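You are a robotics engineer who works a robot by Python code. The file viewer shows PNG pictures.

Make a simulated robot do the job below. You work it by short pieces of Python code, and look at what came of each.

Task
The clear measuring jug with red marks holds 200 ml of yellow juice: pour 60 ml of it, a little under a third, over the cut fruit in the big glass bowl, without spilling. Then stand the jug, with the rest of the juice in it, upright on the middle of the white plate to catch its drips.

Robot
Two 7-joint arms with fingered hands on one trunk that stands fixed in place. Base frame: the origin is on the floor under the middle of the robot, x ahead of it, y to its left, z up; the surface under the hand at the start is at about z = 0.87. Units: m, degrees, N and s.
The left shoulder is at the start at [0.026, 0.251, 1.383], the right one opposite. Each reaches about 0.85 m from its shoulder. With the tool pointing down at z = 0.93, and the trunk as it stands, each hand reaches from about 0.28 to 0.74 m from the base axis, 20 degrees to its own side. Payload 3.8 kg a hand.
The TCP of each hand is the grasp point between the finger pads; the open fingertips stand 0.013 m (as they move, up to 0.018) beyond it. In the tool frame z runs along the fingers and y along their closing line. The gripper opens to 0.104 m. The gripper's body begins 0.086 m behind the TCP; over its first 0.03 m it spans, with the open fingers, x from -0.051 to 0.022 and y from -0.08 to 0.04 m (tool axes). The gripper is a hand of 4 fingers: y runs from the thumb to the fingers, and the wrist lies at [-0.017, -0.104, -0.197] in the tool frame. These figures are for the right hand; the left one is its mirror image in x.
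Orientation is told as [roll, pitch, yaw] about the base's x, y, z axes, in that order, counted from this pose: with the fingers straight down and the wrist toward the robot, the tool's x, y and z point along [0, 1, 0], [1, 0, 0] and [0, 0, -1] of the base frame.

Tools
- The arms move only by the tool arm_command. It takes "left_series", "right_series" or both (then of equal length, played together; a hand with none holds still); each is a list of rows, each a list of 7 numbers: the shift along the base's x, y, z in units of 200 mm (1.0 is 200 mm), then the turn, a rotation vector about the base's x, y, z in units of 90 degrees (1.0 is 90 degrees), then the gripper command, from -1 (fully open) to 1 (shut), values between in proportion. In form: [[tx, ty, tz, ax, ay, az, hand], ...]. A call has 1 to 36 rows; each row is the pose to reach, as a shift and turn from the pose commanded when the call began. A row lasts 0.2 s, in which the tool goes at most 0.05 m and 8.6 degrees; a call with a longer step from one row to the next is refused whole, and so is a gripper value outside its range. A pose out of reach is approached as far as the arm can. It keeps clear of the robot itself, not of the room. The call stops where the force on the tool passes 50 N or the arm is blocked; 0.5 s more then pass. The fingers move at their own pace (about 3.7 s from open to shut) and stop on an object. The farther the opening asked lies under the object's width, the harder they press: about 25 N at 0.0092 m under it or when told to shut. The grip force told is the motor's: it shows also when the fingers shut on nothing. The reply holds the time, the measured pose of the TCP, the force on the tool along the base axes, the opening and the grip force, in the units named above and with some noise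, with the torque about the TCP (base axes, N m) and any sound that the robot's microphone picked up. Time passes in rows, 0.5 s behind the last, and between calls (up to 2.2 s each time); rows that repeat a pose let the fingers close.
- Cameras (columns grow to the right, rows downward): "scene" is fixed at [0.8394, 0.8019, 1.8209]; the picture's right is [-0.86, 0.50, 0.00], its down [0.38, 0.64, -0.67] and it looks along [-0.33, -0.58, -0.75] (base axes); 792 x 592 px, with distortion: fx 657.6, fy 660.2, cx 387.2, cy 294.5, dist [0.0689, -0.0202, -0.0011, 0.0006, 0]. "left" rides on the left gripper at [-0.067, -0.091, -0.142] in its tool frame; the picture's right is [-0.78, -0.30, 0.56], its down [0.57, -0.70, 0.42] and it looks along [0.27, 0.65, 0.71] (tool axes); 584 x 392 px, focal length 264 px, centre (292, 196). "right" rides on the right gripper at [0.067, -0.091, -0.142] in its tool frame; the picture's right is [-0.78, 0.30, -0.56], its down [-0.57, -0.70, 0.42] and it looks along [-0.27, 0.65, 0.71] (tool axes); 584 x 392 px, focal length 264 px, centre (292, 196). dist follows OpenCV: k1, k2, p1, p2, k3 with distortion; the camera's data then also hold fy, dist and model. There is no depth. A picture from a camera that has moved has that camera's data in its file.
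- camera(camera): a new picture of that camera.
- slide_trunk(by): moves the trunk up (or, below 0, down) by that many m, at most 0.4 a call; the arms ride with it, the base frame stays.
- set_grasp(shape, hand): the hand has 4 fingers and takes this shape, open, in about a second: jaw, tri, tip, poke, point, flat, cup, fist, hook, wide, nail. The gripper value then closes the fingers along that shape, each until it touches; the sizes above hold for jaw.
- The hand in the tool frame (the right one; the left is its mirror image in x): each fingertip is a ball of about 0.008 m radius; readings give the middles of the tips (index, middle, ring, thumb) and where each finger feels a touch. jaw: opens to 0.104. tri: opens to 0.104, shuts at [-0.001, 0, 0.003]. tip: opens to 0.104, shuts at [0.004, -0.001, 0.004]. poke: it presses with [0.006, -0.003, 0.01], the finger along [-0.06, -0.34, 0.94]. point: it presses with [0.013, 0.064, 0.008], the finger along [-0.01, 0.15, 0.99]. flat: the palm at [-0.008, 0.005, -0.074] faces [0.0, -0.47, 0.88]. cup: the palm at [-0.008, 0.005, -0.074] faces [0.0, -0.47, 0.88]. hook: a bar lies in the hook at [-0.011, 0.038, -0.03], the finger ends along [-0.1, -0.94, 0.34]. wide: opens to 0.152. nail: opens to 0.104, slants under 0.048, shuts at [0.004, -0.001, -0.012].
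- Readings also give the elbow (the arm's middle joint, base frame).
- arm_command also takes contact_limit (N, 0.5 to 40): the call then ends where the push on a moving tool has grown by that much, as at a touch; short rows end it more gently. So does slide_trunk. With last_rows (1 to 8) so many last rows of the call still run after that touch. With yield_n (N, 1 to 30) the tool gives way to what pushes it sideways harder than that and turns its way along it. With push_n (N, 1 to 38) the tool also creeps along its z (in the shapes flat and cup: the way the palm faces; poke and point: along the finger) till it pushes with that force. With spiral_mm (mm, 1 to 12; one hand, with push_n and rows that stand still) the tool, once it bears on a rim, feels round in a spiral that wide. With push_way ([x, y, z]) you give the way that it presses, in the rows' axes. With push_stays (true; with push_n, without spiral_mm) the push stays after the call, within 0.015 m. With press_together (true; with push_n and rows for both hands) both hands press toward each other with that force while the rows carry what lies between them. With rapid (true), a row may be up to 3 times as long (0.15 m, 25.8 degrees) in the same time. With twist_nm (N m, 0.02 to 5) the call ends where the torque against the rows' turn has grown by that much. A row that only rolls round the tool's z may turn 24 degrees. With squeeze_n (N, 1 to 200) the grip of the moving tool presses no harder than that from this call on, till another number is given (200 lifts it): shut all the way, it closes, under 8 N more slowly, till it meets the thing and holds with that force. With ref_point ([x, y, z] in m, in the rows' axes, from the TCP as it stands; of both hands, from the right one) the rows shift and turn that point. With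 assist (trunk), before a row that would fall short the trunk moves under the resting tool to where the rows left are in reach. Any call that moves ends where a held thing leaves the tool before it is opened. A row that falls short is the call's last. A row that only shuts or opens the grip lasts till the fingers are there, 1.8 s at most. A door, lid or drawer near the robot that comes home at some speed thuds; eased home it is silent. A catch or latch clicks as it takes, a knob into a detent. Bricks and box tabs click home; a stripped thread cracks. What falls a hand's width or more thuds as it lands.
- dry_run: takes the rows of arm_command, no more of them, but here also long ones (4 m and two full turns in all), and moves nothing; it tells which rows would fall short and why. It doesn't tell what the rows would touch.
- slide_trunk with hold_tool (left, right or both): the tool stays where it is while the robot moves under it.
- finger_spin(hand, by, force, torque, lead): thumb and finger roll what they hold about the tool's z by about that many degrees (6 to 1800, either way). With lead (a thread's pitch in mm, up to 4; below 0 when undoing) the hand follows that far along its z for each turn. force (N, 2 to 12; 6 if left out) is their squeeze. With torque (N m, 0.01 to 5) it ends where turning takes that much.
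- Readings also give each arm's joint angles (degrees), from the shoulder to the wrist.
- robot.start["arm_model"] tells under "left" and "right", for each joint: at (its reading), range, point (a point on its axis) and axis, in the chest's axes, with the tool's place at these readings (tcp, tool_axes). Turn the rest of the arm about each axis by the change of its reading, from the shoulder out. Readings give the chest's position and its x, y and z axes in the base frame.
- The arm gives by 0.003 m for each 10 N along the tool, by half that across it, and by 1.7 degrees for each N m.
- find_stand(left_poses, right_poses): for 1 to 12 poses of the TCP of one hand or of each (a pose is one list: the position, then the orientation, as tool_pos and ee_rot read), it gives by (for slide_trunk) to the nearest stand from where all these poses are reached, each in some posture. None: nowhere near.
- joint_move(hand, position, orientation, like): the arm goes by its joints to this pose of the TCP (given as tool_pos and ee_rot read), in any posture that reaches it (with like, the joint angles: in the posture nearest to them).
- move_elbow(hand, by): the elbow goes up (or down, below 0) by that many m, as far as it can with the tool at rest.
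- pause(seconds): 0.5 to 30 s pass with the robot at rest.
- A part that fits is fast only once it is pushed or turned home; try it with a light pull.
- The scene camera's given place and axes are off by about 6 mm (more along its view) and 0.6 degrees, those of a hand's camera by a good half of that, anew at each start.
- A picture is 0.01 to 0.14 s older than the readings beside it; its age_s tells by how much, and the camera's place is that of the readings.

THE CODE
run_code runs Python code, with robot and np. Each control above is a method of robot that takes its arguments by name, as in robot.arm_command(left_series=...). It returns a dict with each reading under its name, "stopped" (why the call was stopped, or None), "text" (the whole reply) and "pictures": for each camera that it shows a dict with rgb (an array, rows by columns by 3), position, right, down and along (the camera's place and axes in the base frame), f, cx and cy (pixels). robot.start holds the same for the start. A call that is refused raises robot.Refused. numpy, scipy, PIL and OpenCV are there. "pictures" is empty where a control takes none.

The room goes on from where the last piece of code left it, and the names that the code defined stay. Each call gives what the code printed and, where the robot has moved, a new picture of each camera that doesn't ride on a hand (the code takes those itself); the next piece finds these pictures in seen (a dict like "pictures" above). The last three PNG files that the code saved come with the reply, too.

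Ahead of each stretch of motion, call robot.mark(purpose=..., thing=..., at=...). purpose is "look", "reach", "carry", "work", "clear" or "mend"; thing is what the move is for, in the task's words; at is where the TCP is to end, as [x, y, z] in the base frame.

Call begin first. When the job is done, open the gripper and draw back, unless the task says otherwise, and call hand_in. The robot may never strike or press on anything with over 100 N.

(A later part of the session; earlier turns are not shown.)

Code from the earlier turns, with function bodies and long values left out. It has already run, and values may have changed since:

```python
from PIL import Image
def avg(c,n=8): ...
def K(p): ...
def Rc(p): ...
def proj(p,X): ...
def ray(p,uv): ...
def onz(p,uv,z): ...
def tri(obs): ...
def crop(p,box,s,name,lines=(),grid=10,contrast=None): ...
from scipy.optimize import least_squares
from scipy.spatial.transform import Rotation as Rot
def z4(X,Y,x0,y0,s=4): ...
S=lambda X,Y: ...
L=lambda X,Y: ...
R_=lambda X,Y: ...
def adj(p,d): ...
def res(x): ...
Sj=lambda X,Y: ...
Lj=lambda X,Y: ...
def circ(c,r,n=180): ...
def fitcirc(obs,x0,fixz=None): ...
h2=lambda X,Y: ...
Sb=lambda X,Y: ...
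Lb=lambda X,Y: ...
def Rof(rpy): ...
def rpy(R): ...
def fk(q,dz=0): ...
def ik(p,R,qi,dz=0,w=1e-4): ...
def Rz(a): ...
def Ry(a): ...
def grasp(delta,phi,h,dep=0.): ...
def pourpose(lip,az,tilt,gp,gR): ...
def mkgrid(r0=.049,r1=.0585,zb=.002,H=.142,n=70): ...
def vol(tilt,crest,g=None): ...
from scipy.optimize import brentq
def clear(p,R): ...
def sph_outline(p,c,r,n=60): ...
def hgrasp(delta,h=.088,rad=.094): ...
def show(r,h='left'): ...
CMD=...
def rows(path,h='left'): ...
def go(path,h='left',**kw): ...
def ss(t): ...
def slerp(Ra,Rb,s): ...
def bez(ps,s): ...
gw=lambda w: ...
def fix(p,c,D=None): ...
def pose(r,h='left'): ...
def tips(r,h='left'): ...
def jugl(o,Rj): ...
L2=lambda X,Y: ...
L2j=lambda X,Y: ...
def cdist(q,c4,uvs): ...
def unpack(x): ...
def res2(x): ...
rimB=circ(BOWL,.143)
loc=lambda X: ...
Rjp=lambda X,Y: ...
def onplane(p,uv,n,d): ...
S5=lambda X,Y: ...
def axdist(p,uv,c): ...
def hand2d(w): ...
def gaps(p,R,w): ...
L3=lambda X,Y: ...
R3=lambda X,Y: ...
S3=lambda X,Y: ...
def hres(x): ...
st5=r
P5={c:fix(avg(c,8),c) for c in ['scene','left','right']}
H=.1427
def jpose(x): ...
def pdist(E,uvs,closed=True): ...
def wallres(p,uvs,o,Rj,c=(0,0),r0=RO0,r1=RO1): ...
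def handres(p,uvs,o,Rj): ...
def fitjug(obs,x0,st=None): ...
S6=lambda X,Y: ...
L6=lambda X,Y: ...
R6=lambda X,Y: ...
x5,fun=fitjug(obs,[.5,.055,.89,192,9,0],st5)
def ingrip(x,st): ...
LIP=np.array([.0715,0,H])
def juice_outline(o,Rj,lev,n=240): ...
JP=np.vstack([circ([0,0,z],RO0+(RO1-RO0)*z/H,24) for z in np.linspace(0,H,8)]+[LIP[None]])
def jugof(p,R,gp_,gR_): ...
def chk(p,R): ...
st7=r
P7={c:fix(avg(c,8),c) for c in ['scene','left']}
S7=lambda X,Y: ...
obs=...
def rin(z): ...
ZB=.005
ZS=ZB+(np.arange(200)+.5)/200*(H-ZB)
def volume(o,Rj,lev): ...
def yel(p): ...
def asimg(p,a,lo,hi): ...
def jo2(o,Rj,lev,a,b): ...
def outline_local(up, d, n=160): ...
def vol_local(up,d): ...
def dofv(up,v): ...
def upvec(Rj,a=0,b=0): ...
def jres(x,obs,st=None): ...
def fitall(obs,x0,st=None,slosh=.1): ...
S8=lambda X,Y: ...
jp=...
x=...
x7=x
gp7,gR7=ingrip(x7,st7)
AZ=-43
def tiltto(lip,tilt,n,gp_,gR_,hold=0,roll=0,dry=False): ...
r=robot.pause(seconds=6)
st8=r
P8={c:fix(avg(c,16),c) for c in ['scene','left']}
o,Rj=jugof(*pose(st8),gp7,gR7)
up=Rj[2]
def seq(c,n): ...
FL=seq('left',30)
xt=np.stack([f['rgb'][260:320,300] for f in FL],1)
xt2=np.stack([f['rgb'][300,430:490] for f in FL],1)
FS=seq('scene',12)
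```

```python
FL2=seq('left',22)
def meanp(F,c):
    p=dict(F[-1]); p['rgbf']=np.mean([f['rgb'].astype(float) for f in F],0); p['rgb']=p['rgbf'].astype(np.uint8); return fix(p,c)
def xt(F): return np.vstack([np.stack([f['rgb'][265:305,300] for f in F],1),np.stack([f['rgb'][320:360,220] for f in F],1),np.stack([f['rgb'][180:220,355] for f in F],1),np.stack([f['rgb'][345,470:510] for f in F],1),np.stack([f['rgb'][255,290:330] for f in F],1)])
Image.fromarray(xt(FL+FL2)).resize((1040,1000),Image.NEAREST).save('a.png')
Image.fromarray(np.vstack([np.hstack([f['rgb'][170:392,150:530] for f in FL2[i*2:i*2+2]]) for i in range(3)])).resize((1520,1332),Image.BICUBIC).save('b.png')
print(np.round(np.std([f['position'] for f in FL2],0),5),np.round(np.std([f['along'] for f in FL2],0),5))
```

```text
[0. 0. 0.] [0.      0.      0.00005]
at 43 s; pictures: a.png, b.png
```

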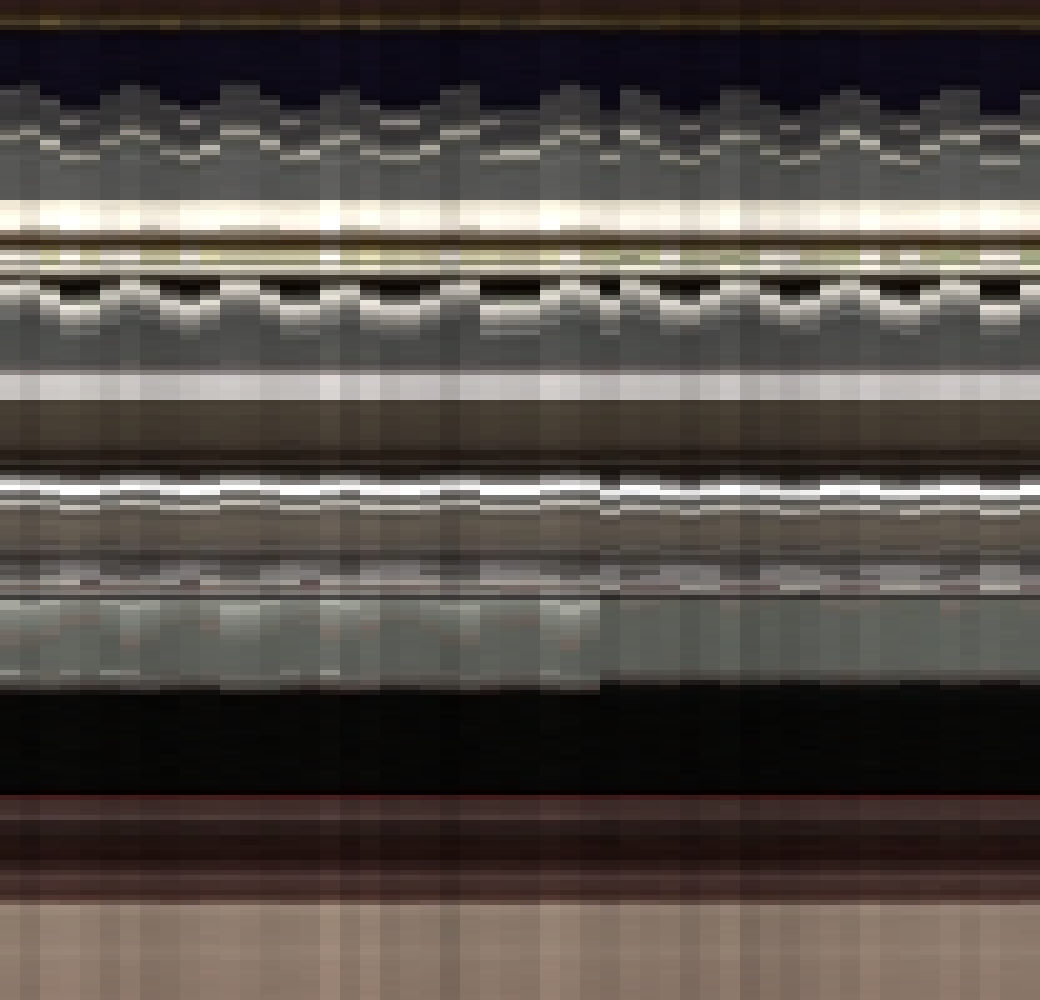

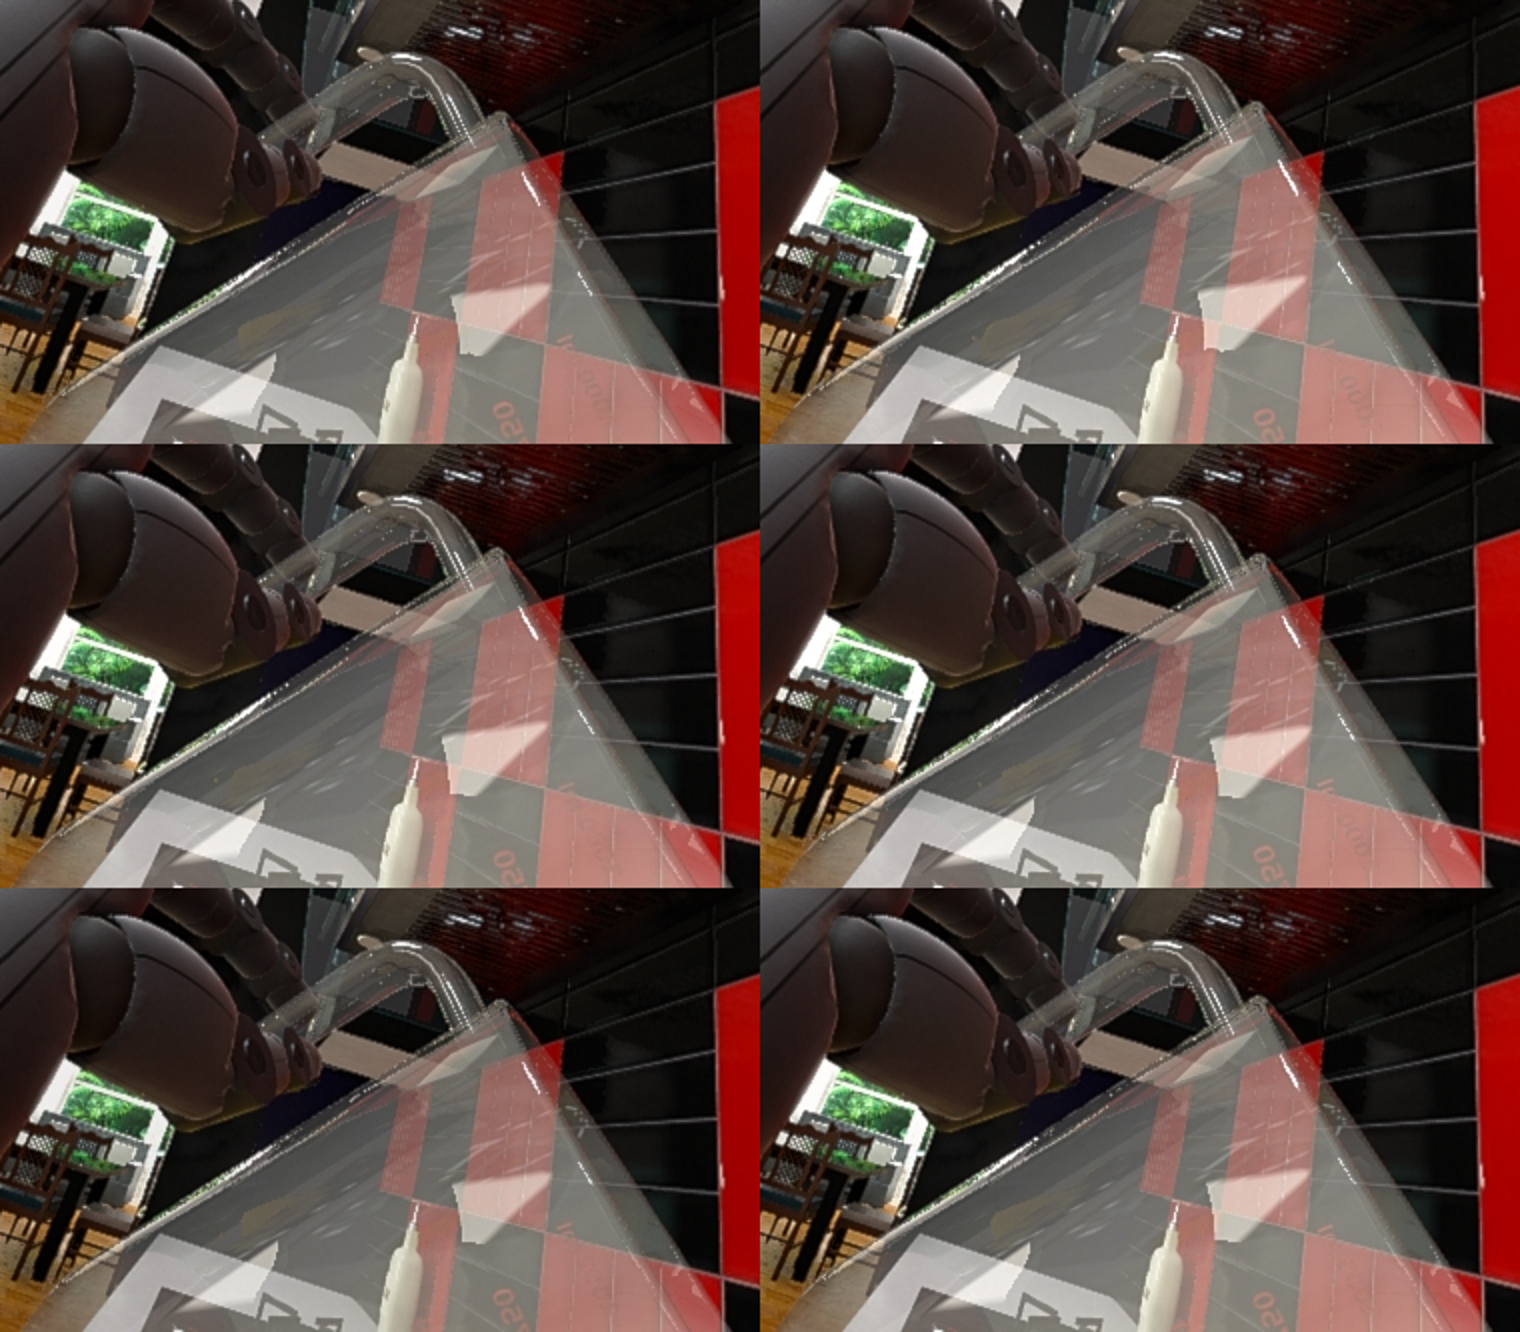

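```python
M1=meanp(FL,'left'); M2=meanp(FL2,'left')
ims=[P7['left']['rgbf'],P8['left']['rgbf'],M1['rgbf'],M2['rgbf']]
ims=[np.clip(a[180:392,270:530]*1.5,0,255).astype(np.uint8) for a in ims]
Image.fromarray(np.vstack([np.hstack(ims[:2]),np.hstack(ims[2:])])).resize((1560,1272),Image.BICUBIC).save('a.png')
```

```text
at 43 s; pictures: a.png
```

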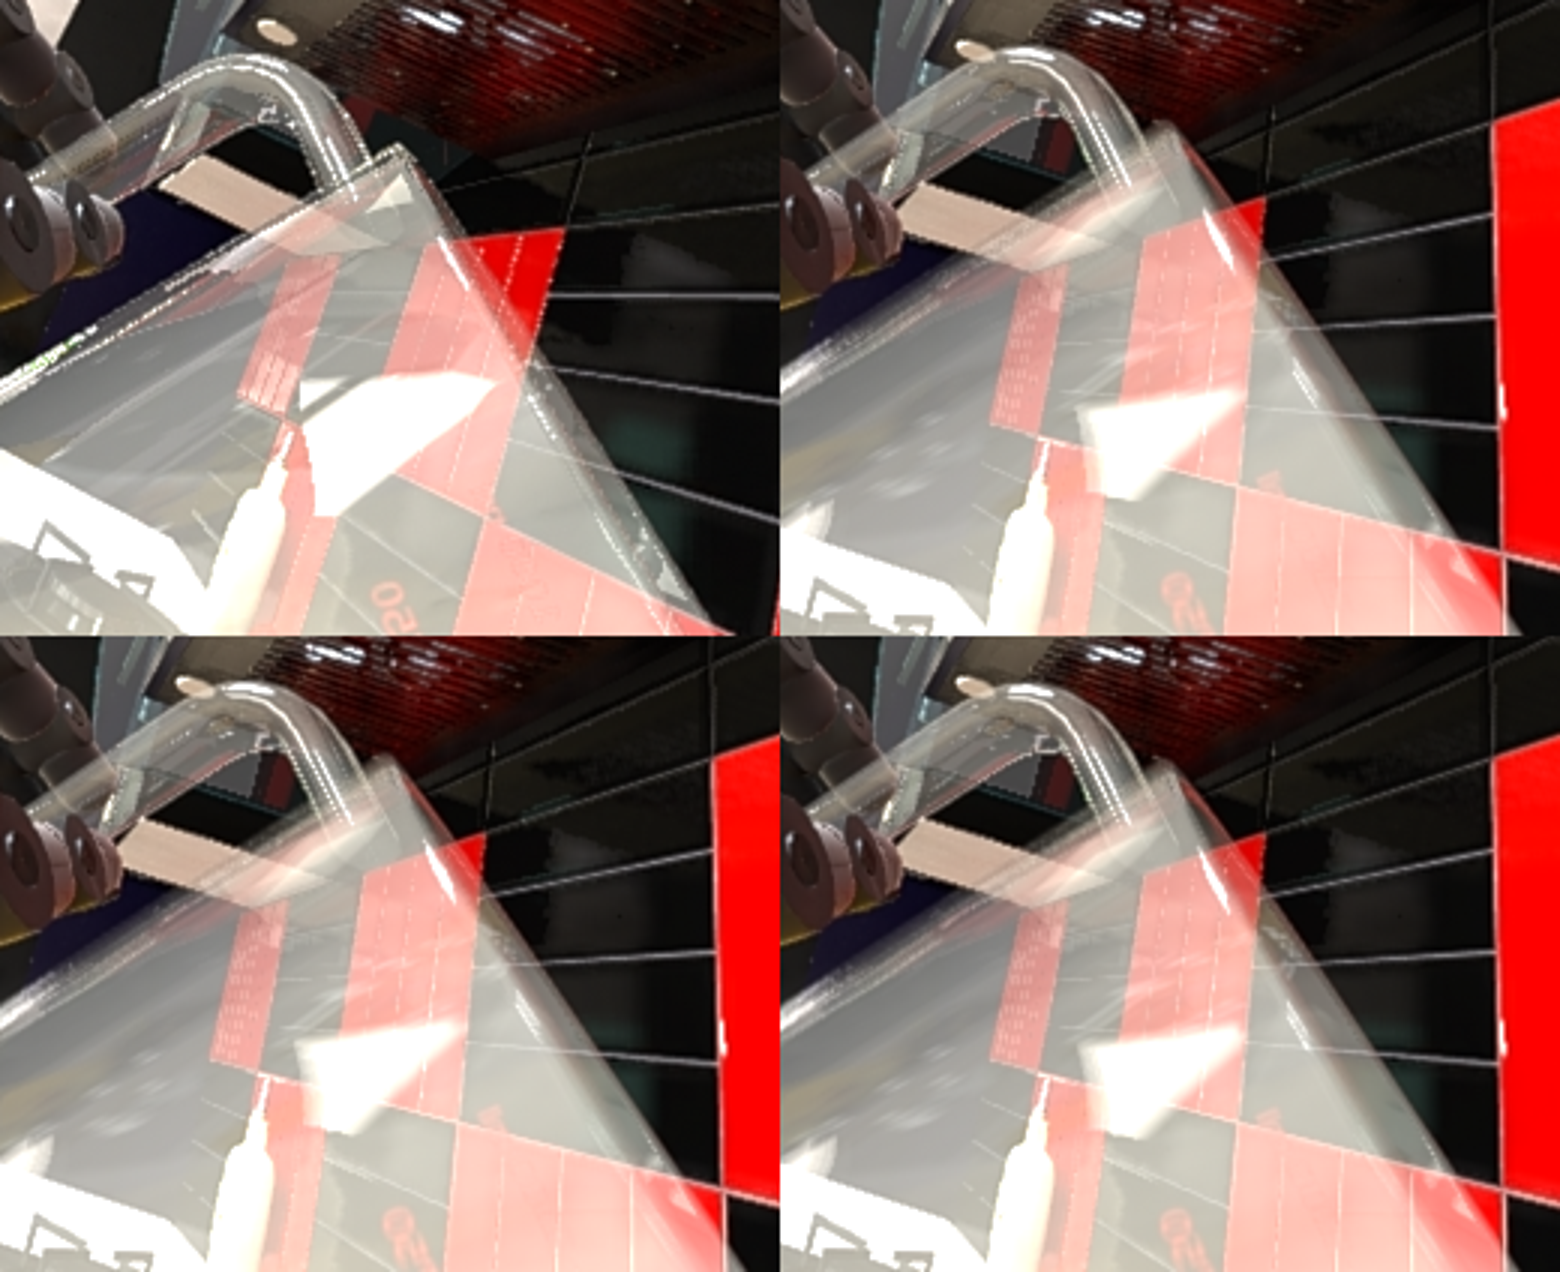

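```python
from scipy.ndimage import map_coordinates, gaussian_filter1d
def edges(img,E,rng_=6,sign=1,closed=True,sig=1.0):
    T=np.gradient(E,axis=0); T/=np.linalg.norm(T,axis=1,keepdims=True); N=np.c_[T[:,1],-T[:,0]]
    c=E.mean(0)
    if closed and np.mean(np.sum((E-c)*N,1))<0: N=-N
    s_=np.arange(-rng_,rng_+.01,.25); out=[];stg=[]
    for e,nv,tv in zip(E,N,T):
        pr=np.mean([map_coordinates(img,[e[1]+s_*nv[1]+k*tv[1],e[0]+s_*nv[0]+k*tv[0]],order=1,mode='nearest') for k in(-1,0,1)],0)
        g=-sign*gaussian_filter1d(pr,sig*4,order=1,mode='nearest')*4; i=np.argmax(g)
        out.append(e+s_[i]*nv); stg.append(g[i] if 2<i<len(s_)-3 else 0)
    return np.array(out),np.array(stg)
def juicepts(p,x,rng_=6,thr=.03,step=5,sig=1.):
    o,Rj=jpose(x); up=upvec(Rj,x[7],x[8]); E=proj(p,o+outline_local(up,dofv(up,x[6]))@Rj.T)
    e,sg=edges(yel(p),E,rng_,sig=sig); h,w=p['rgb'].shape[:2]
    ok=(sg>thr)&(E[:,0]>rng_+2)&(E[:,1]<h-rng_-2)&(E[:,0]<w-rng_-2)
    return e[ok][::step]
obs5=[('rim',P5['scene'],[S6(*a) for a in [(268,255),(300,185),(370,152),(450,147),(678,300),(650,365),(580,400),(510,408),(420,390)]],1),
('rim',P5['right'],[R6(*a) for a in [(60,457),(150,472),(240,508),(320,580),(349,670),(328,815),(252,935),(125,1050),(35,1105)]],1.5),
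('wall',P5['scene'],[S6(650,400),S6(610,530)],1),
('wall',P5['left'],[L6(*a) for a in [(150,773),(300,700),(450,628),(700,502)]],1),
('rim',P5['left'],[L6(*a) for a in [(960,395),(1010,435),(1130,600),(1215,750)]],2),
('handle',P5['left'],[L6(*a) for a in [(560,302),(680,243),(590,392),(740,342)]],2)]
xx=[*x5,200,0,0]
J=[('juice',P5['scene'],[S6(*a) for a in [(275,525),(320,470),(380,441),(445,433),(510,447),(565,490),(594,555),(580,615),(290,640),(340,680)]],.7),('juice',P5['left'],juicepts(P5['left'],xx,10),1),
('juice',P5['right'],[R6(*a) for a in [(5,588),(90,548),(200,527),(290,548),(350,640),(345,790),(270,895),(150,955),(20,975)]],1.5)]
AZ=196
x,fun,sd=fitall(obs5+J,xx,st5,10); print(np.round(x,4),np.round(sd,3),np.round(fun,1))
AZ=-43
MS=meanp(FS,'scene')
o,Rj=jugof(*pose(st8),gp7,gR7)
S9=lambda X,Y:z4(X,Y,370,400,6); S10=lambda X,Y:z4(X,Y,400,460,8); L9=lambda X,Y:z4(X,Y,140,170,3)
obs8=[('rim',P8['scene'],[S9(*a) for a in [(190,340),(290,200),(400,138),(465,175),(494,290),(470,400),(425,510),(200,762)]],1),
('base',P8['scene'],[S10(*a) for a in [(1140,300),(1168,440),(1140,600),(1060,740),(960,835)]],1.5),
('wall',P8['scene'],[S9(540,190),S9(650,265),S10(700,835),S10(450,730)],1.5),
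('wall',P8['left'],[L9(*a) for a in [(240,497),(400,390),(550,295),(700,199)]],1.5),
('rim',P8['left'],[L9(*a) for a in [(780,155),(870,280),(990,455),(1105,630)]],2),
('lip',P8['scene'],S9(86,510),2),
('juice',P8['scene'],[S10(*a) for a in [(190,370),(215,285),(300,195),(480,150),(600,147),(720,165),(225,490),(320,600),(720,805),(850,850),(925,800),(945,620),(968,420)]],1)]
x8,fun,sd=fitall(obs8,[*o,AZ,54,0,200,3,0],st8,10); print(np.round(x8,4),np.round(sd,3),np.round(fun,1))
```

```text
[  0.5091   0.0455   0.8922 195.7077  10.7035   3.4275 177.7639  -1.2063
   4.0113] [0.001 0.001 0.001 1.2   0.3   0.432 6.54  0.808 0.975] [ 0.1  0.1 -0.2 -0.7 -0.1  0.7  0.6  0.5 -0.5 -1.1 -0.9 -0.4  0.5  0.3
  0.6  0.3  0.2  0.3 -0.1 -0.5  0.1  0.1 -0.1  0.8  0.2  0.4  0.4  0.3
  1.3  0.8 -0.6  1.4 -0.7 -0.4 -0.1  0.2  0.2 -0.5  0.2  0.8  0.3  1.1
  0.1 -0.  -0.1  0.9  0.  -0.2  0.  -0.6  0.1 -0.2 -0.   0.3 -0.8 -0.6
 -0.4 -1.4 -5.3 -1.3  1.4  0.9  0.4 -0.1  1.1 -0.8 -0.1  0.4]
[  0.5557   0.5966   1.0664 -45.2694  55.6996  -0.6635 192.5472   2.413
   0.8482] [0.001 0.001 0.001 0.943 0.484 1.214 5.573 0.693 1.181] [-1.1  0.  -0.2 -1.8  0.3  0.3  0.5  3.3  0.2  0.2  0.3 -0.5 -1.3  1.8
  2.1 -1.3 -0.4 -1.8 -0.8 -0.6 -0.2  1.7  0.5  1.   1.6 -0.6  0.9 -0.1
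  0.5  1.6 -0.2 -1.  -2.3 -1.3 -2.3 -1.8  1.   0.2  0.4  0.6  0.3 -0.6
 -1.   0.2  0.1]
at 43 s; pictures: none, as the robot has not moved
```

```python
LOG=[]
def look(tag,ns=16,nl=11):
    FS=seq('scene',ns); FL=seq('left',nl)
    d=dict(tag=tag,st=r,FS=FS,FL=FL,S=meanp(FS,'scene'),L=meanp(FL,'left')); LOG.append(d)
    Image.fromarray(np.vstack([np.hstack([f['rgb'][460:560,365:465] for f in FS[i*3:i*3+3]]) for i in range(2)])).resize((1500,1000),Image.BICUBIC).save('a.png')
    crop(d['S'],(370,400,570,592),6,'b.png',grid=20,contrast=(20,190))
    crop(d['L'],(140,170,540,392),3,'c.png',grid=20,contrast=(0,200))
    return d
r=tiltto([.672,.486,1.066],60.5,8,gp7,gR7)
d=look(60.5)
```

```text
low 1.014 rim 0.022 hand 0.053
t 45.0 stopped None {'tool_pos': [0.5654, 0.5821, 1.175], 'ee_rot': [-96.4, -56.1, 144.6], 'contact_force': [-0.2, -0.5, -3.7], 'ft_torque': [0.07, 0.13, 0.0], 'width': 0.0034, 'finger_force': 25.3, 'shape': 'jaw', 'fingertips': [[-0.0078, 0.0102, 0.0021], [0.0111, 0.0112, 0.0039], [0.0303, 0.0122, -0.0002], [0.0007, -0.0095, 0.0025]], 'touch': [[-0.0085, 0.0043, 0.0025], [0.0106, 0.0065, 0.0026], [0.0312, 0.0056, -0.0001], [0.0004, -0.0036, 0.0026]], 'joint angles': [28.4, 32.5, -4.7, 93.2, -83.5, -68.7, 116.9], 'elbow': [0.1863, 0.4233, 0.9734]}
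["left joints allow a turn about the tool's z of: [350.0, -300.0]", 'trunk travel left (down, up): [-0.364, 0.393]', 'chest position: [0.0362, 0.0007, 1.2122]']
cmd [0.5663 0.5838 1.1751] [-96.4 -56.  144.4]
at 46 s; pictures: scene, a.png, b.png, c.png
```

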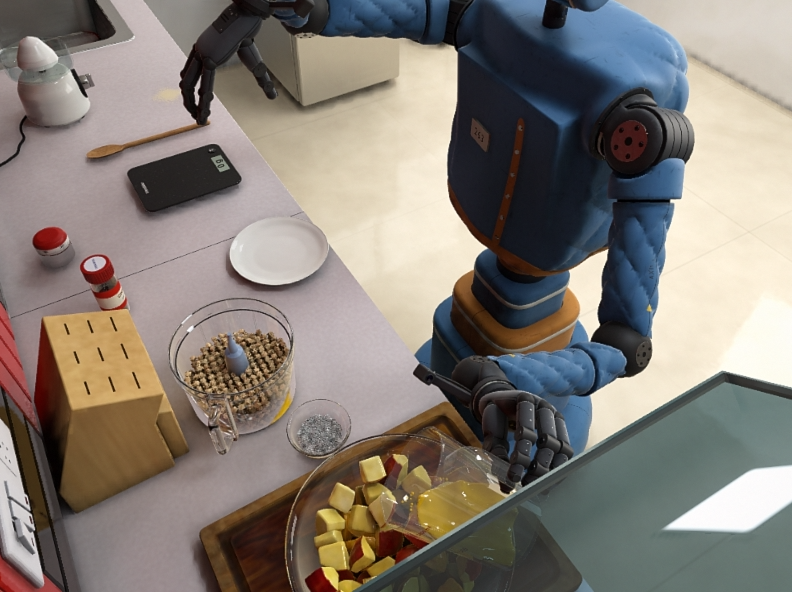

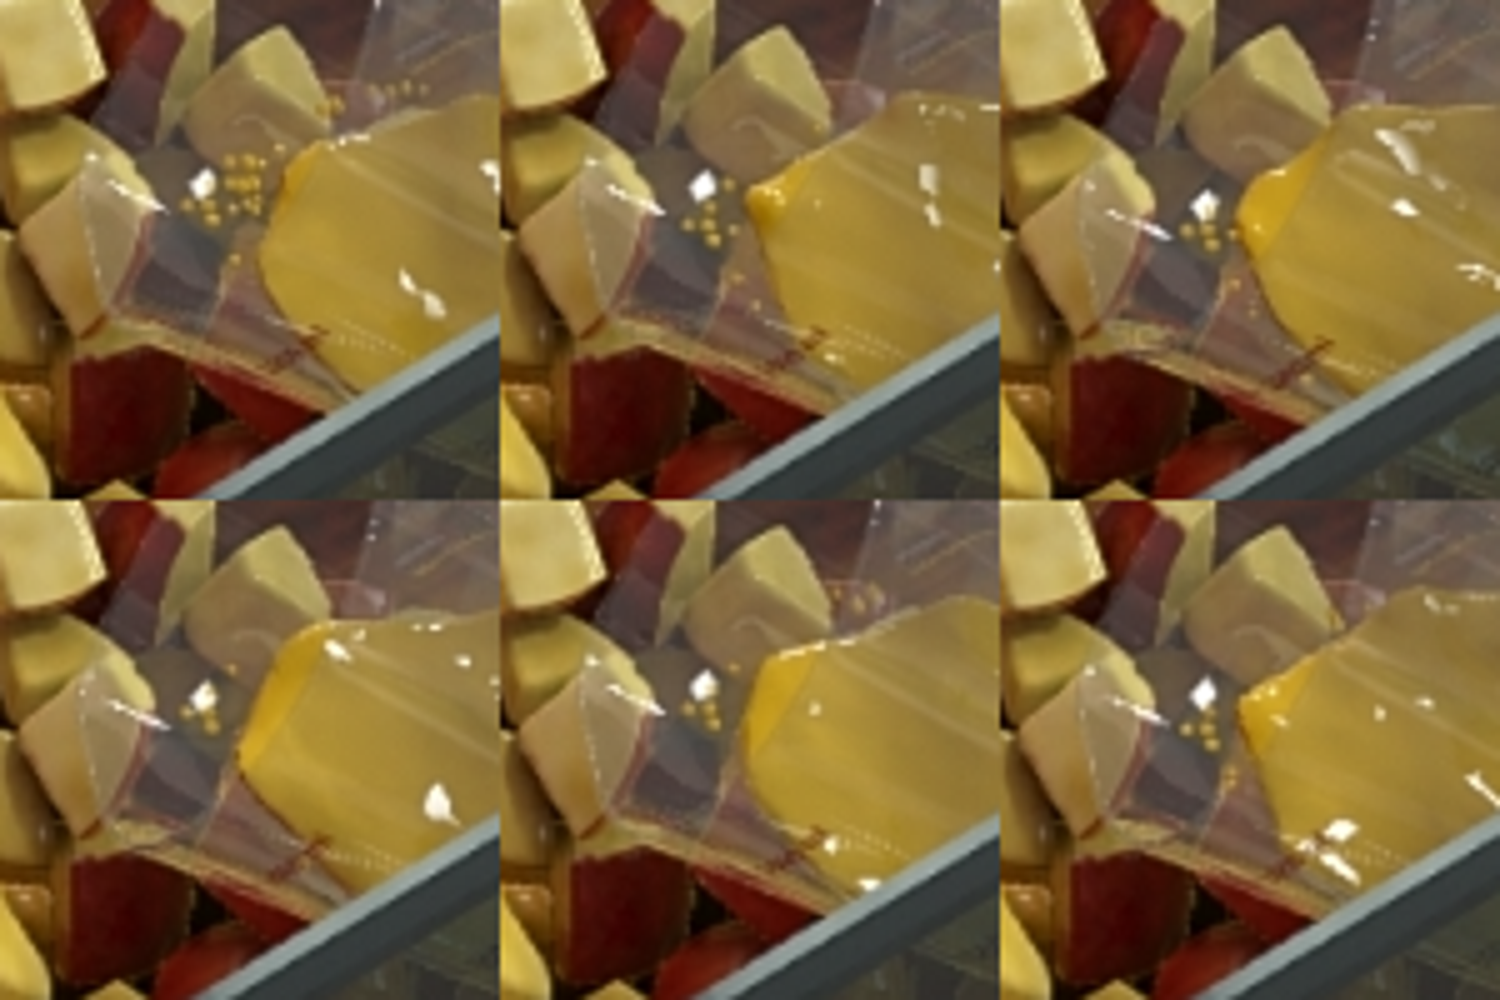

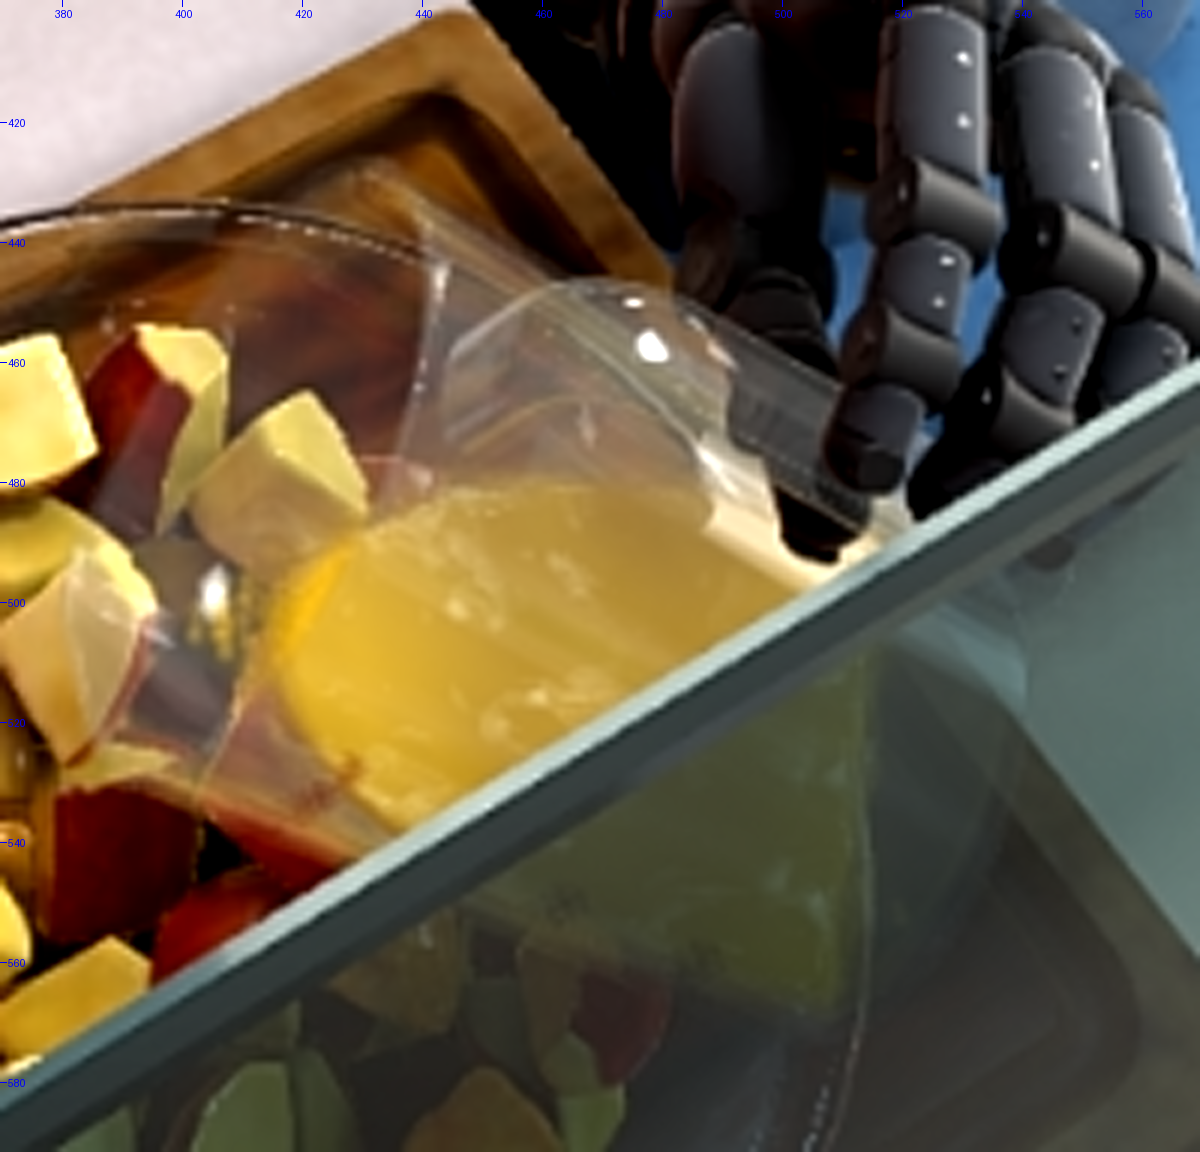

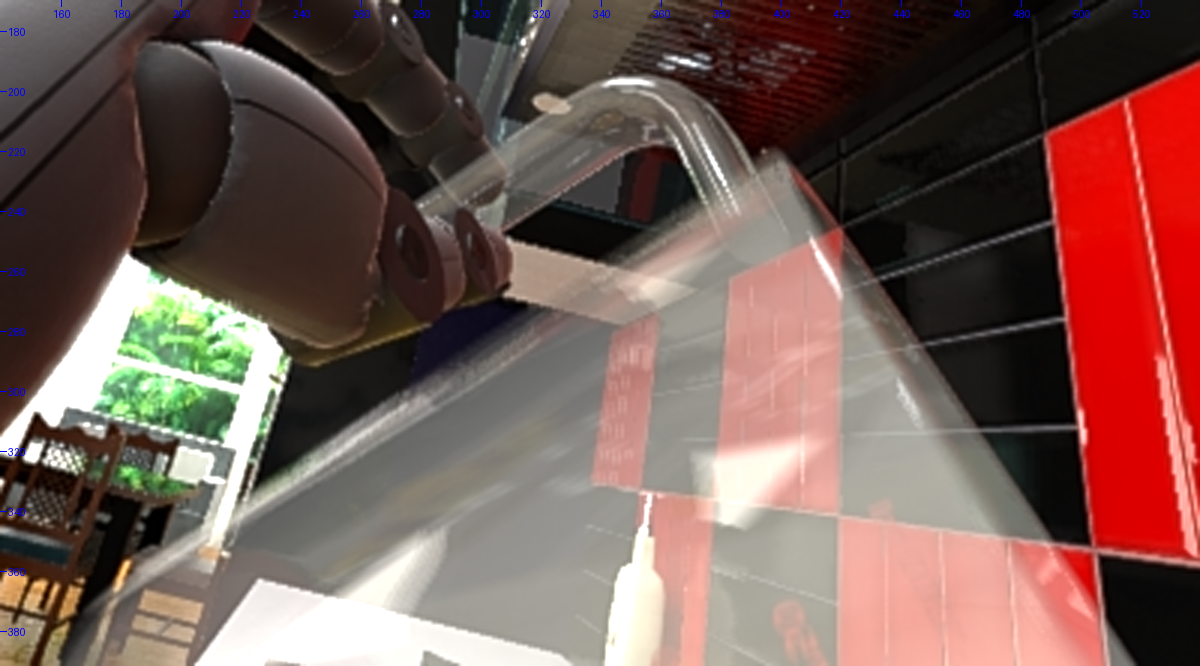

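```python
r=tiltto([.672,.486,1.060],63.5,6,gp7,gR7)
d=look(63.5)
```

```text
low 1.015 rim 0.022 hand 0.053
t 47.5 stopped None {'tool_pos': [0.5698, 0.5799, 1.1764], 'ee_rot': [-97.3, -59.0, 145.5], 'contact_force': [0.2, 0.3, -3.9], 'ft_torque': [0.12, 0.06, 0.05], 'width': 0.0034, 'finger_force': 24.7, 'shape': 'jaw', 'fingertips': [[-0.0078, 0.0102, 0.0021], [0.0111, 0.0112, 0.0039], [0.0303, 0.0122, -0.0002], [-0.0004, -0.01, 0.0029]], 'touch': [[-0.0075, 0.0045, 0.0028], [0.0113, 0.0049, 0.0029], [0.031, 0.0058, 0.0], [-0.0001, -0.0043, 0.0018]], 'joint angles': [28.5, 33.2, -5.5, 92.8, -84.0, -67.6, 115.4], 'elbow': [0.1858, 0.4248, 0.9732]}
["left joints allow a turn about the tool's z of: [170.0, -300.0]", 'trunk travel left (down, up): [-0.364, 0.393]', 'chest position: [0.0362, 0.0007, 1.2122]']
cmd [0.5706 0.5798 1.1765] [-97.2 -58.9 145. ]
at 49 s; pictures: scene, a.png, b.png, c.png
```

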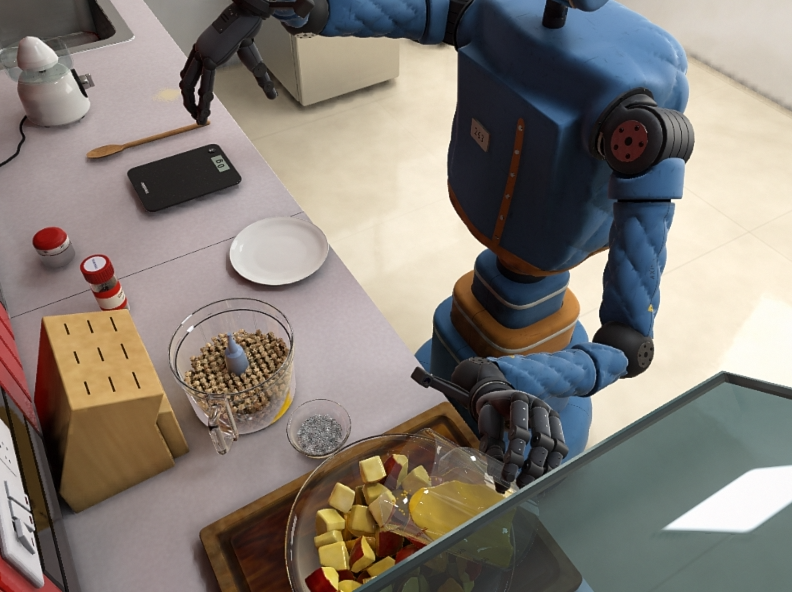

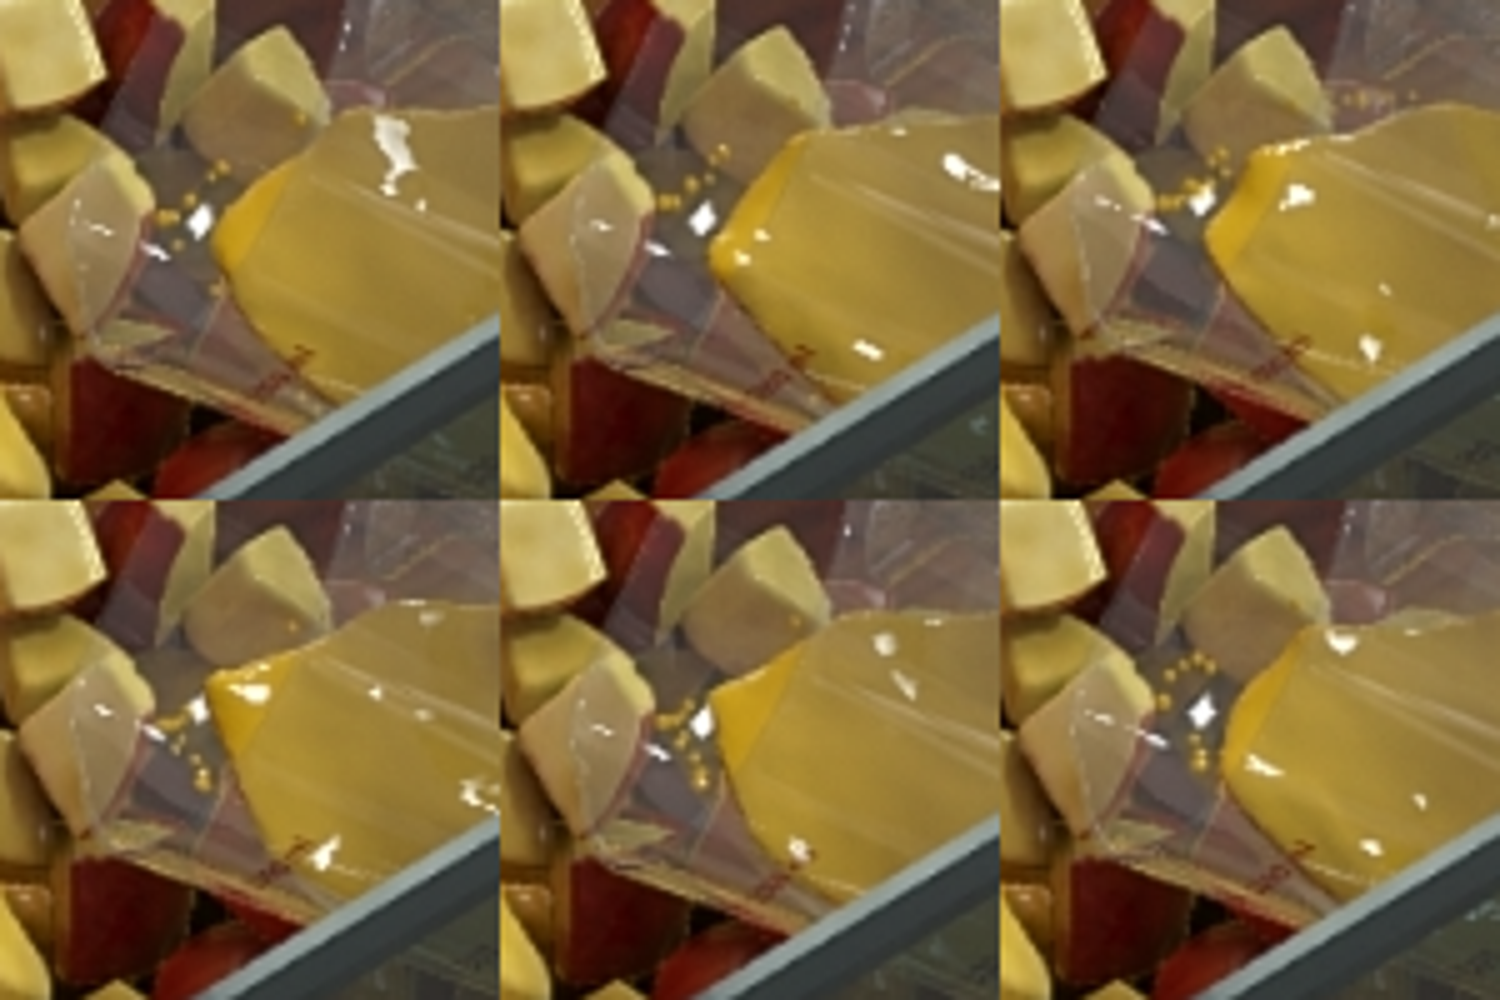

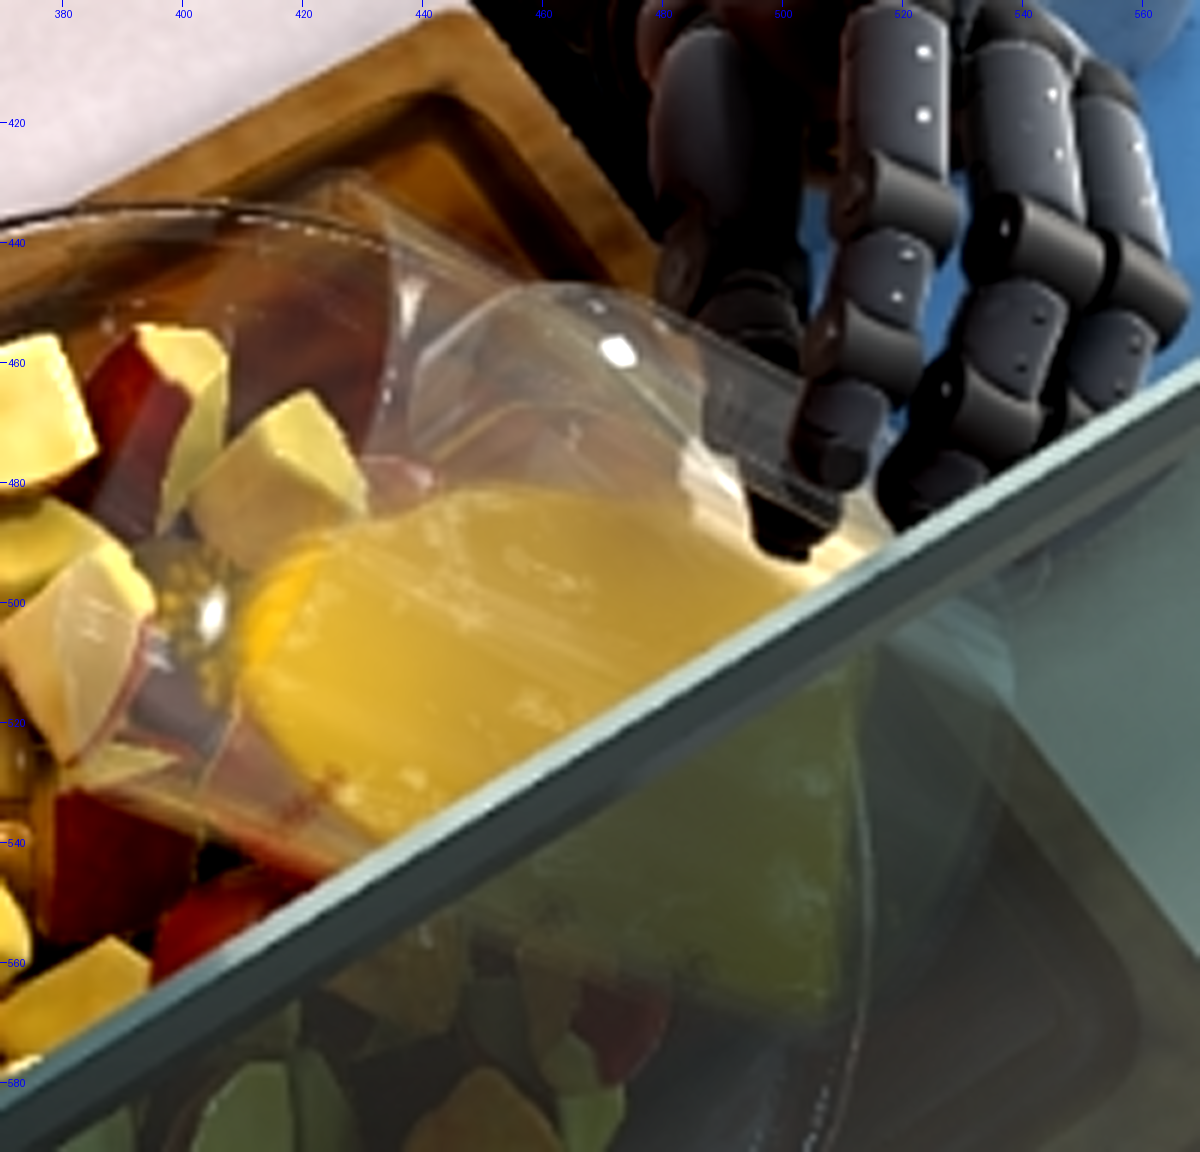

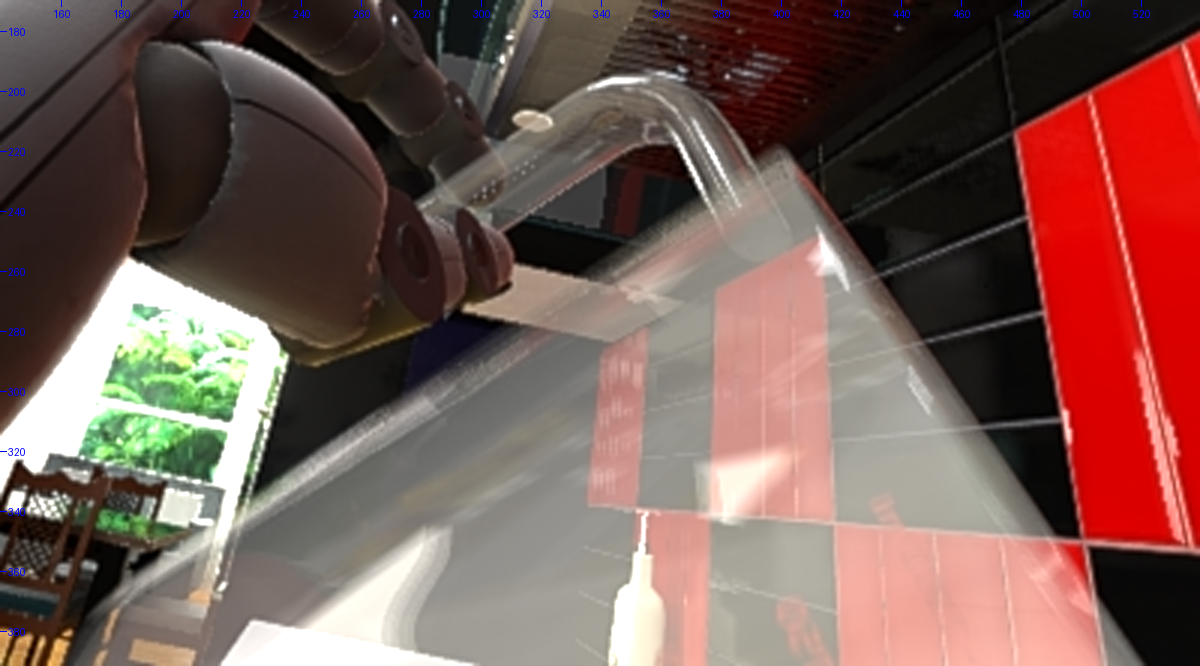

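```python
r=tiltto([.672,.486,1.055],66.5,6,gp7,gR7)
d=look(66.5)
```

```text
low 1.017 rim 0.023 hand 0.052
t 50.1 stopped None {'tool_pos': [0.5744, 0.5749, 1.1802], 'ee_rot': [-98.2, -62.3, 146.2], 'contact_force': [-0.2, 0.7, -3.3], 'ft_torque': [0.07, 0.08, 0.03], 'width': 0.0034, 'finger_force': 24.9, 'shape': 'jaw', 'fingertips': [[-0.0078, 0.0102, 0.0021], [0.0115, 0.0097, 0.0033], [0.0289, 0.0123, -0.0011], [-0.0004, -0.01, 0.0029]], 'touch': [[-0.0077, 0.005, 0.0033], [0.0111, 0.0051, 0.0031], [0.0309, 0.0059, 0.0008], [-0.0006, -0.0037, 0.0016]], 'joint angles': [28.6, 33.9, -6.3, 92.9, -84.2, -66.5, 113.2], 'elbow': [0.1867, 0.4258, 0.9747]}
["left joints allow a turn about the tool's z of: [170.0, -300.0]", 'trunk travel left (down, up): [-0.364, 0.393]', 'chest position: [0.0361, 0.0008, 1.2122]']
cmd [0.5752 0.5755 1.1786] [-98.1 -61.9 145.8]
at 51 s; pictures: scene, a.png, b.png, c.png
```

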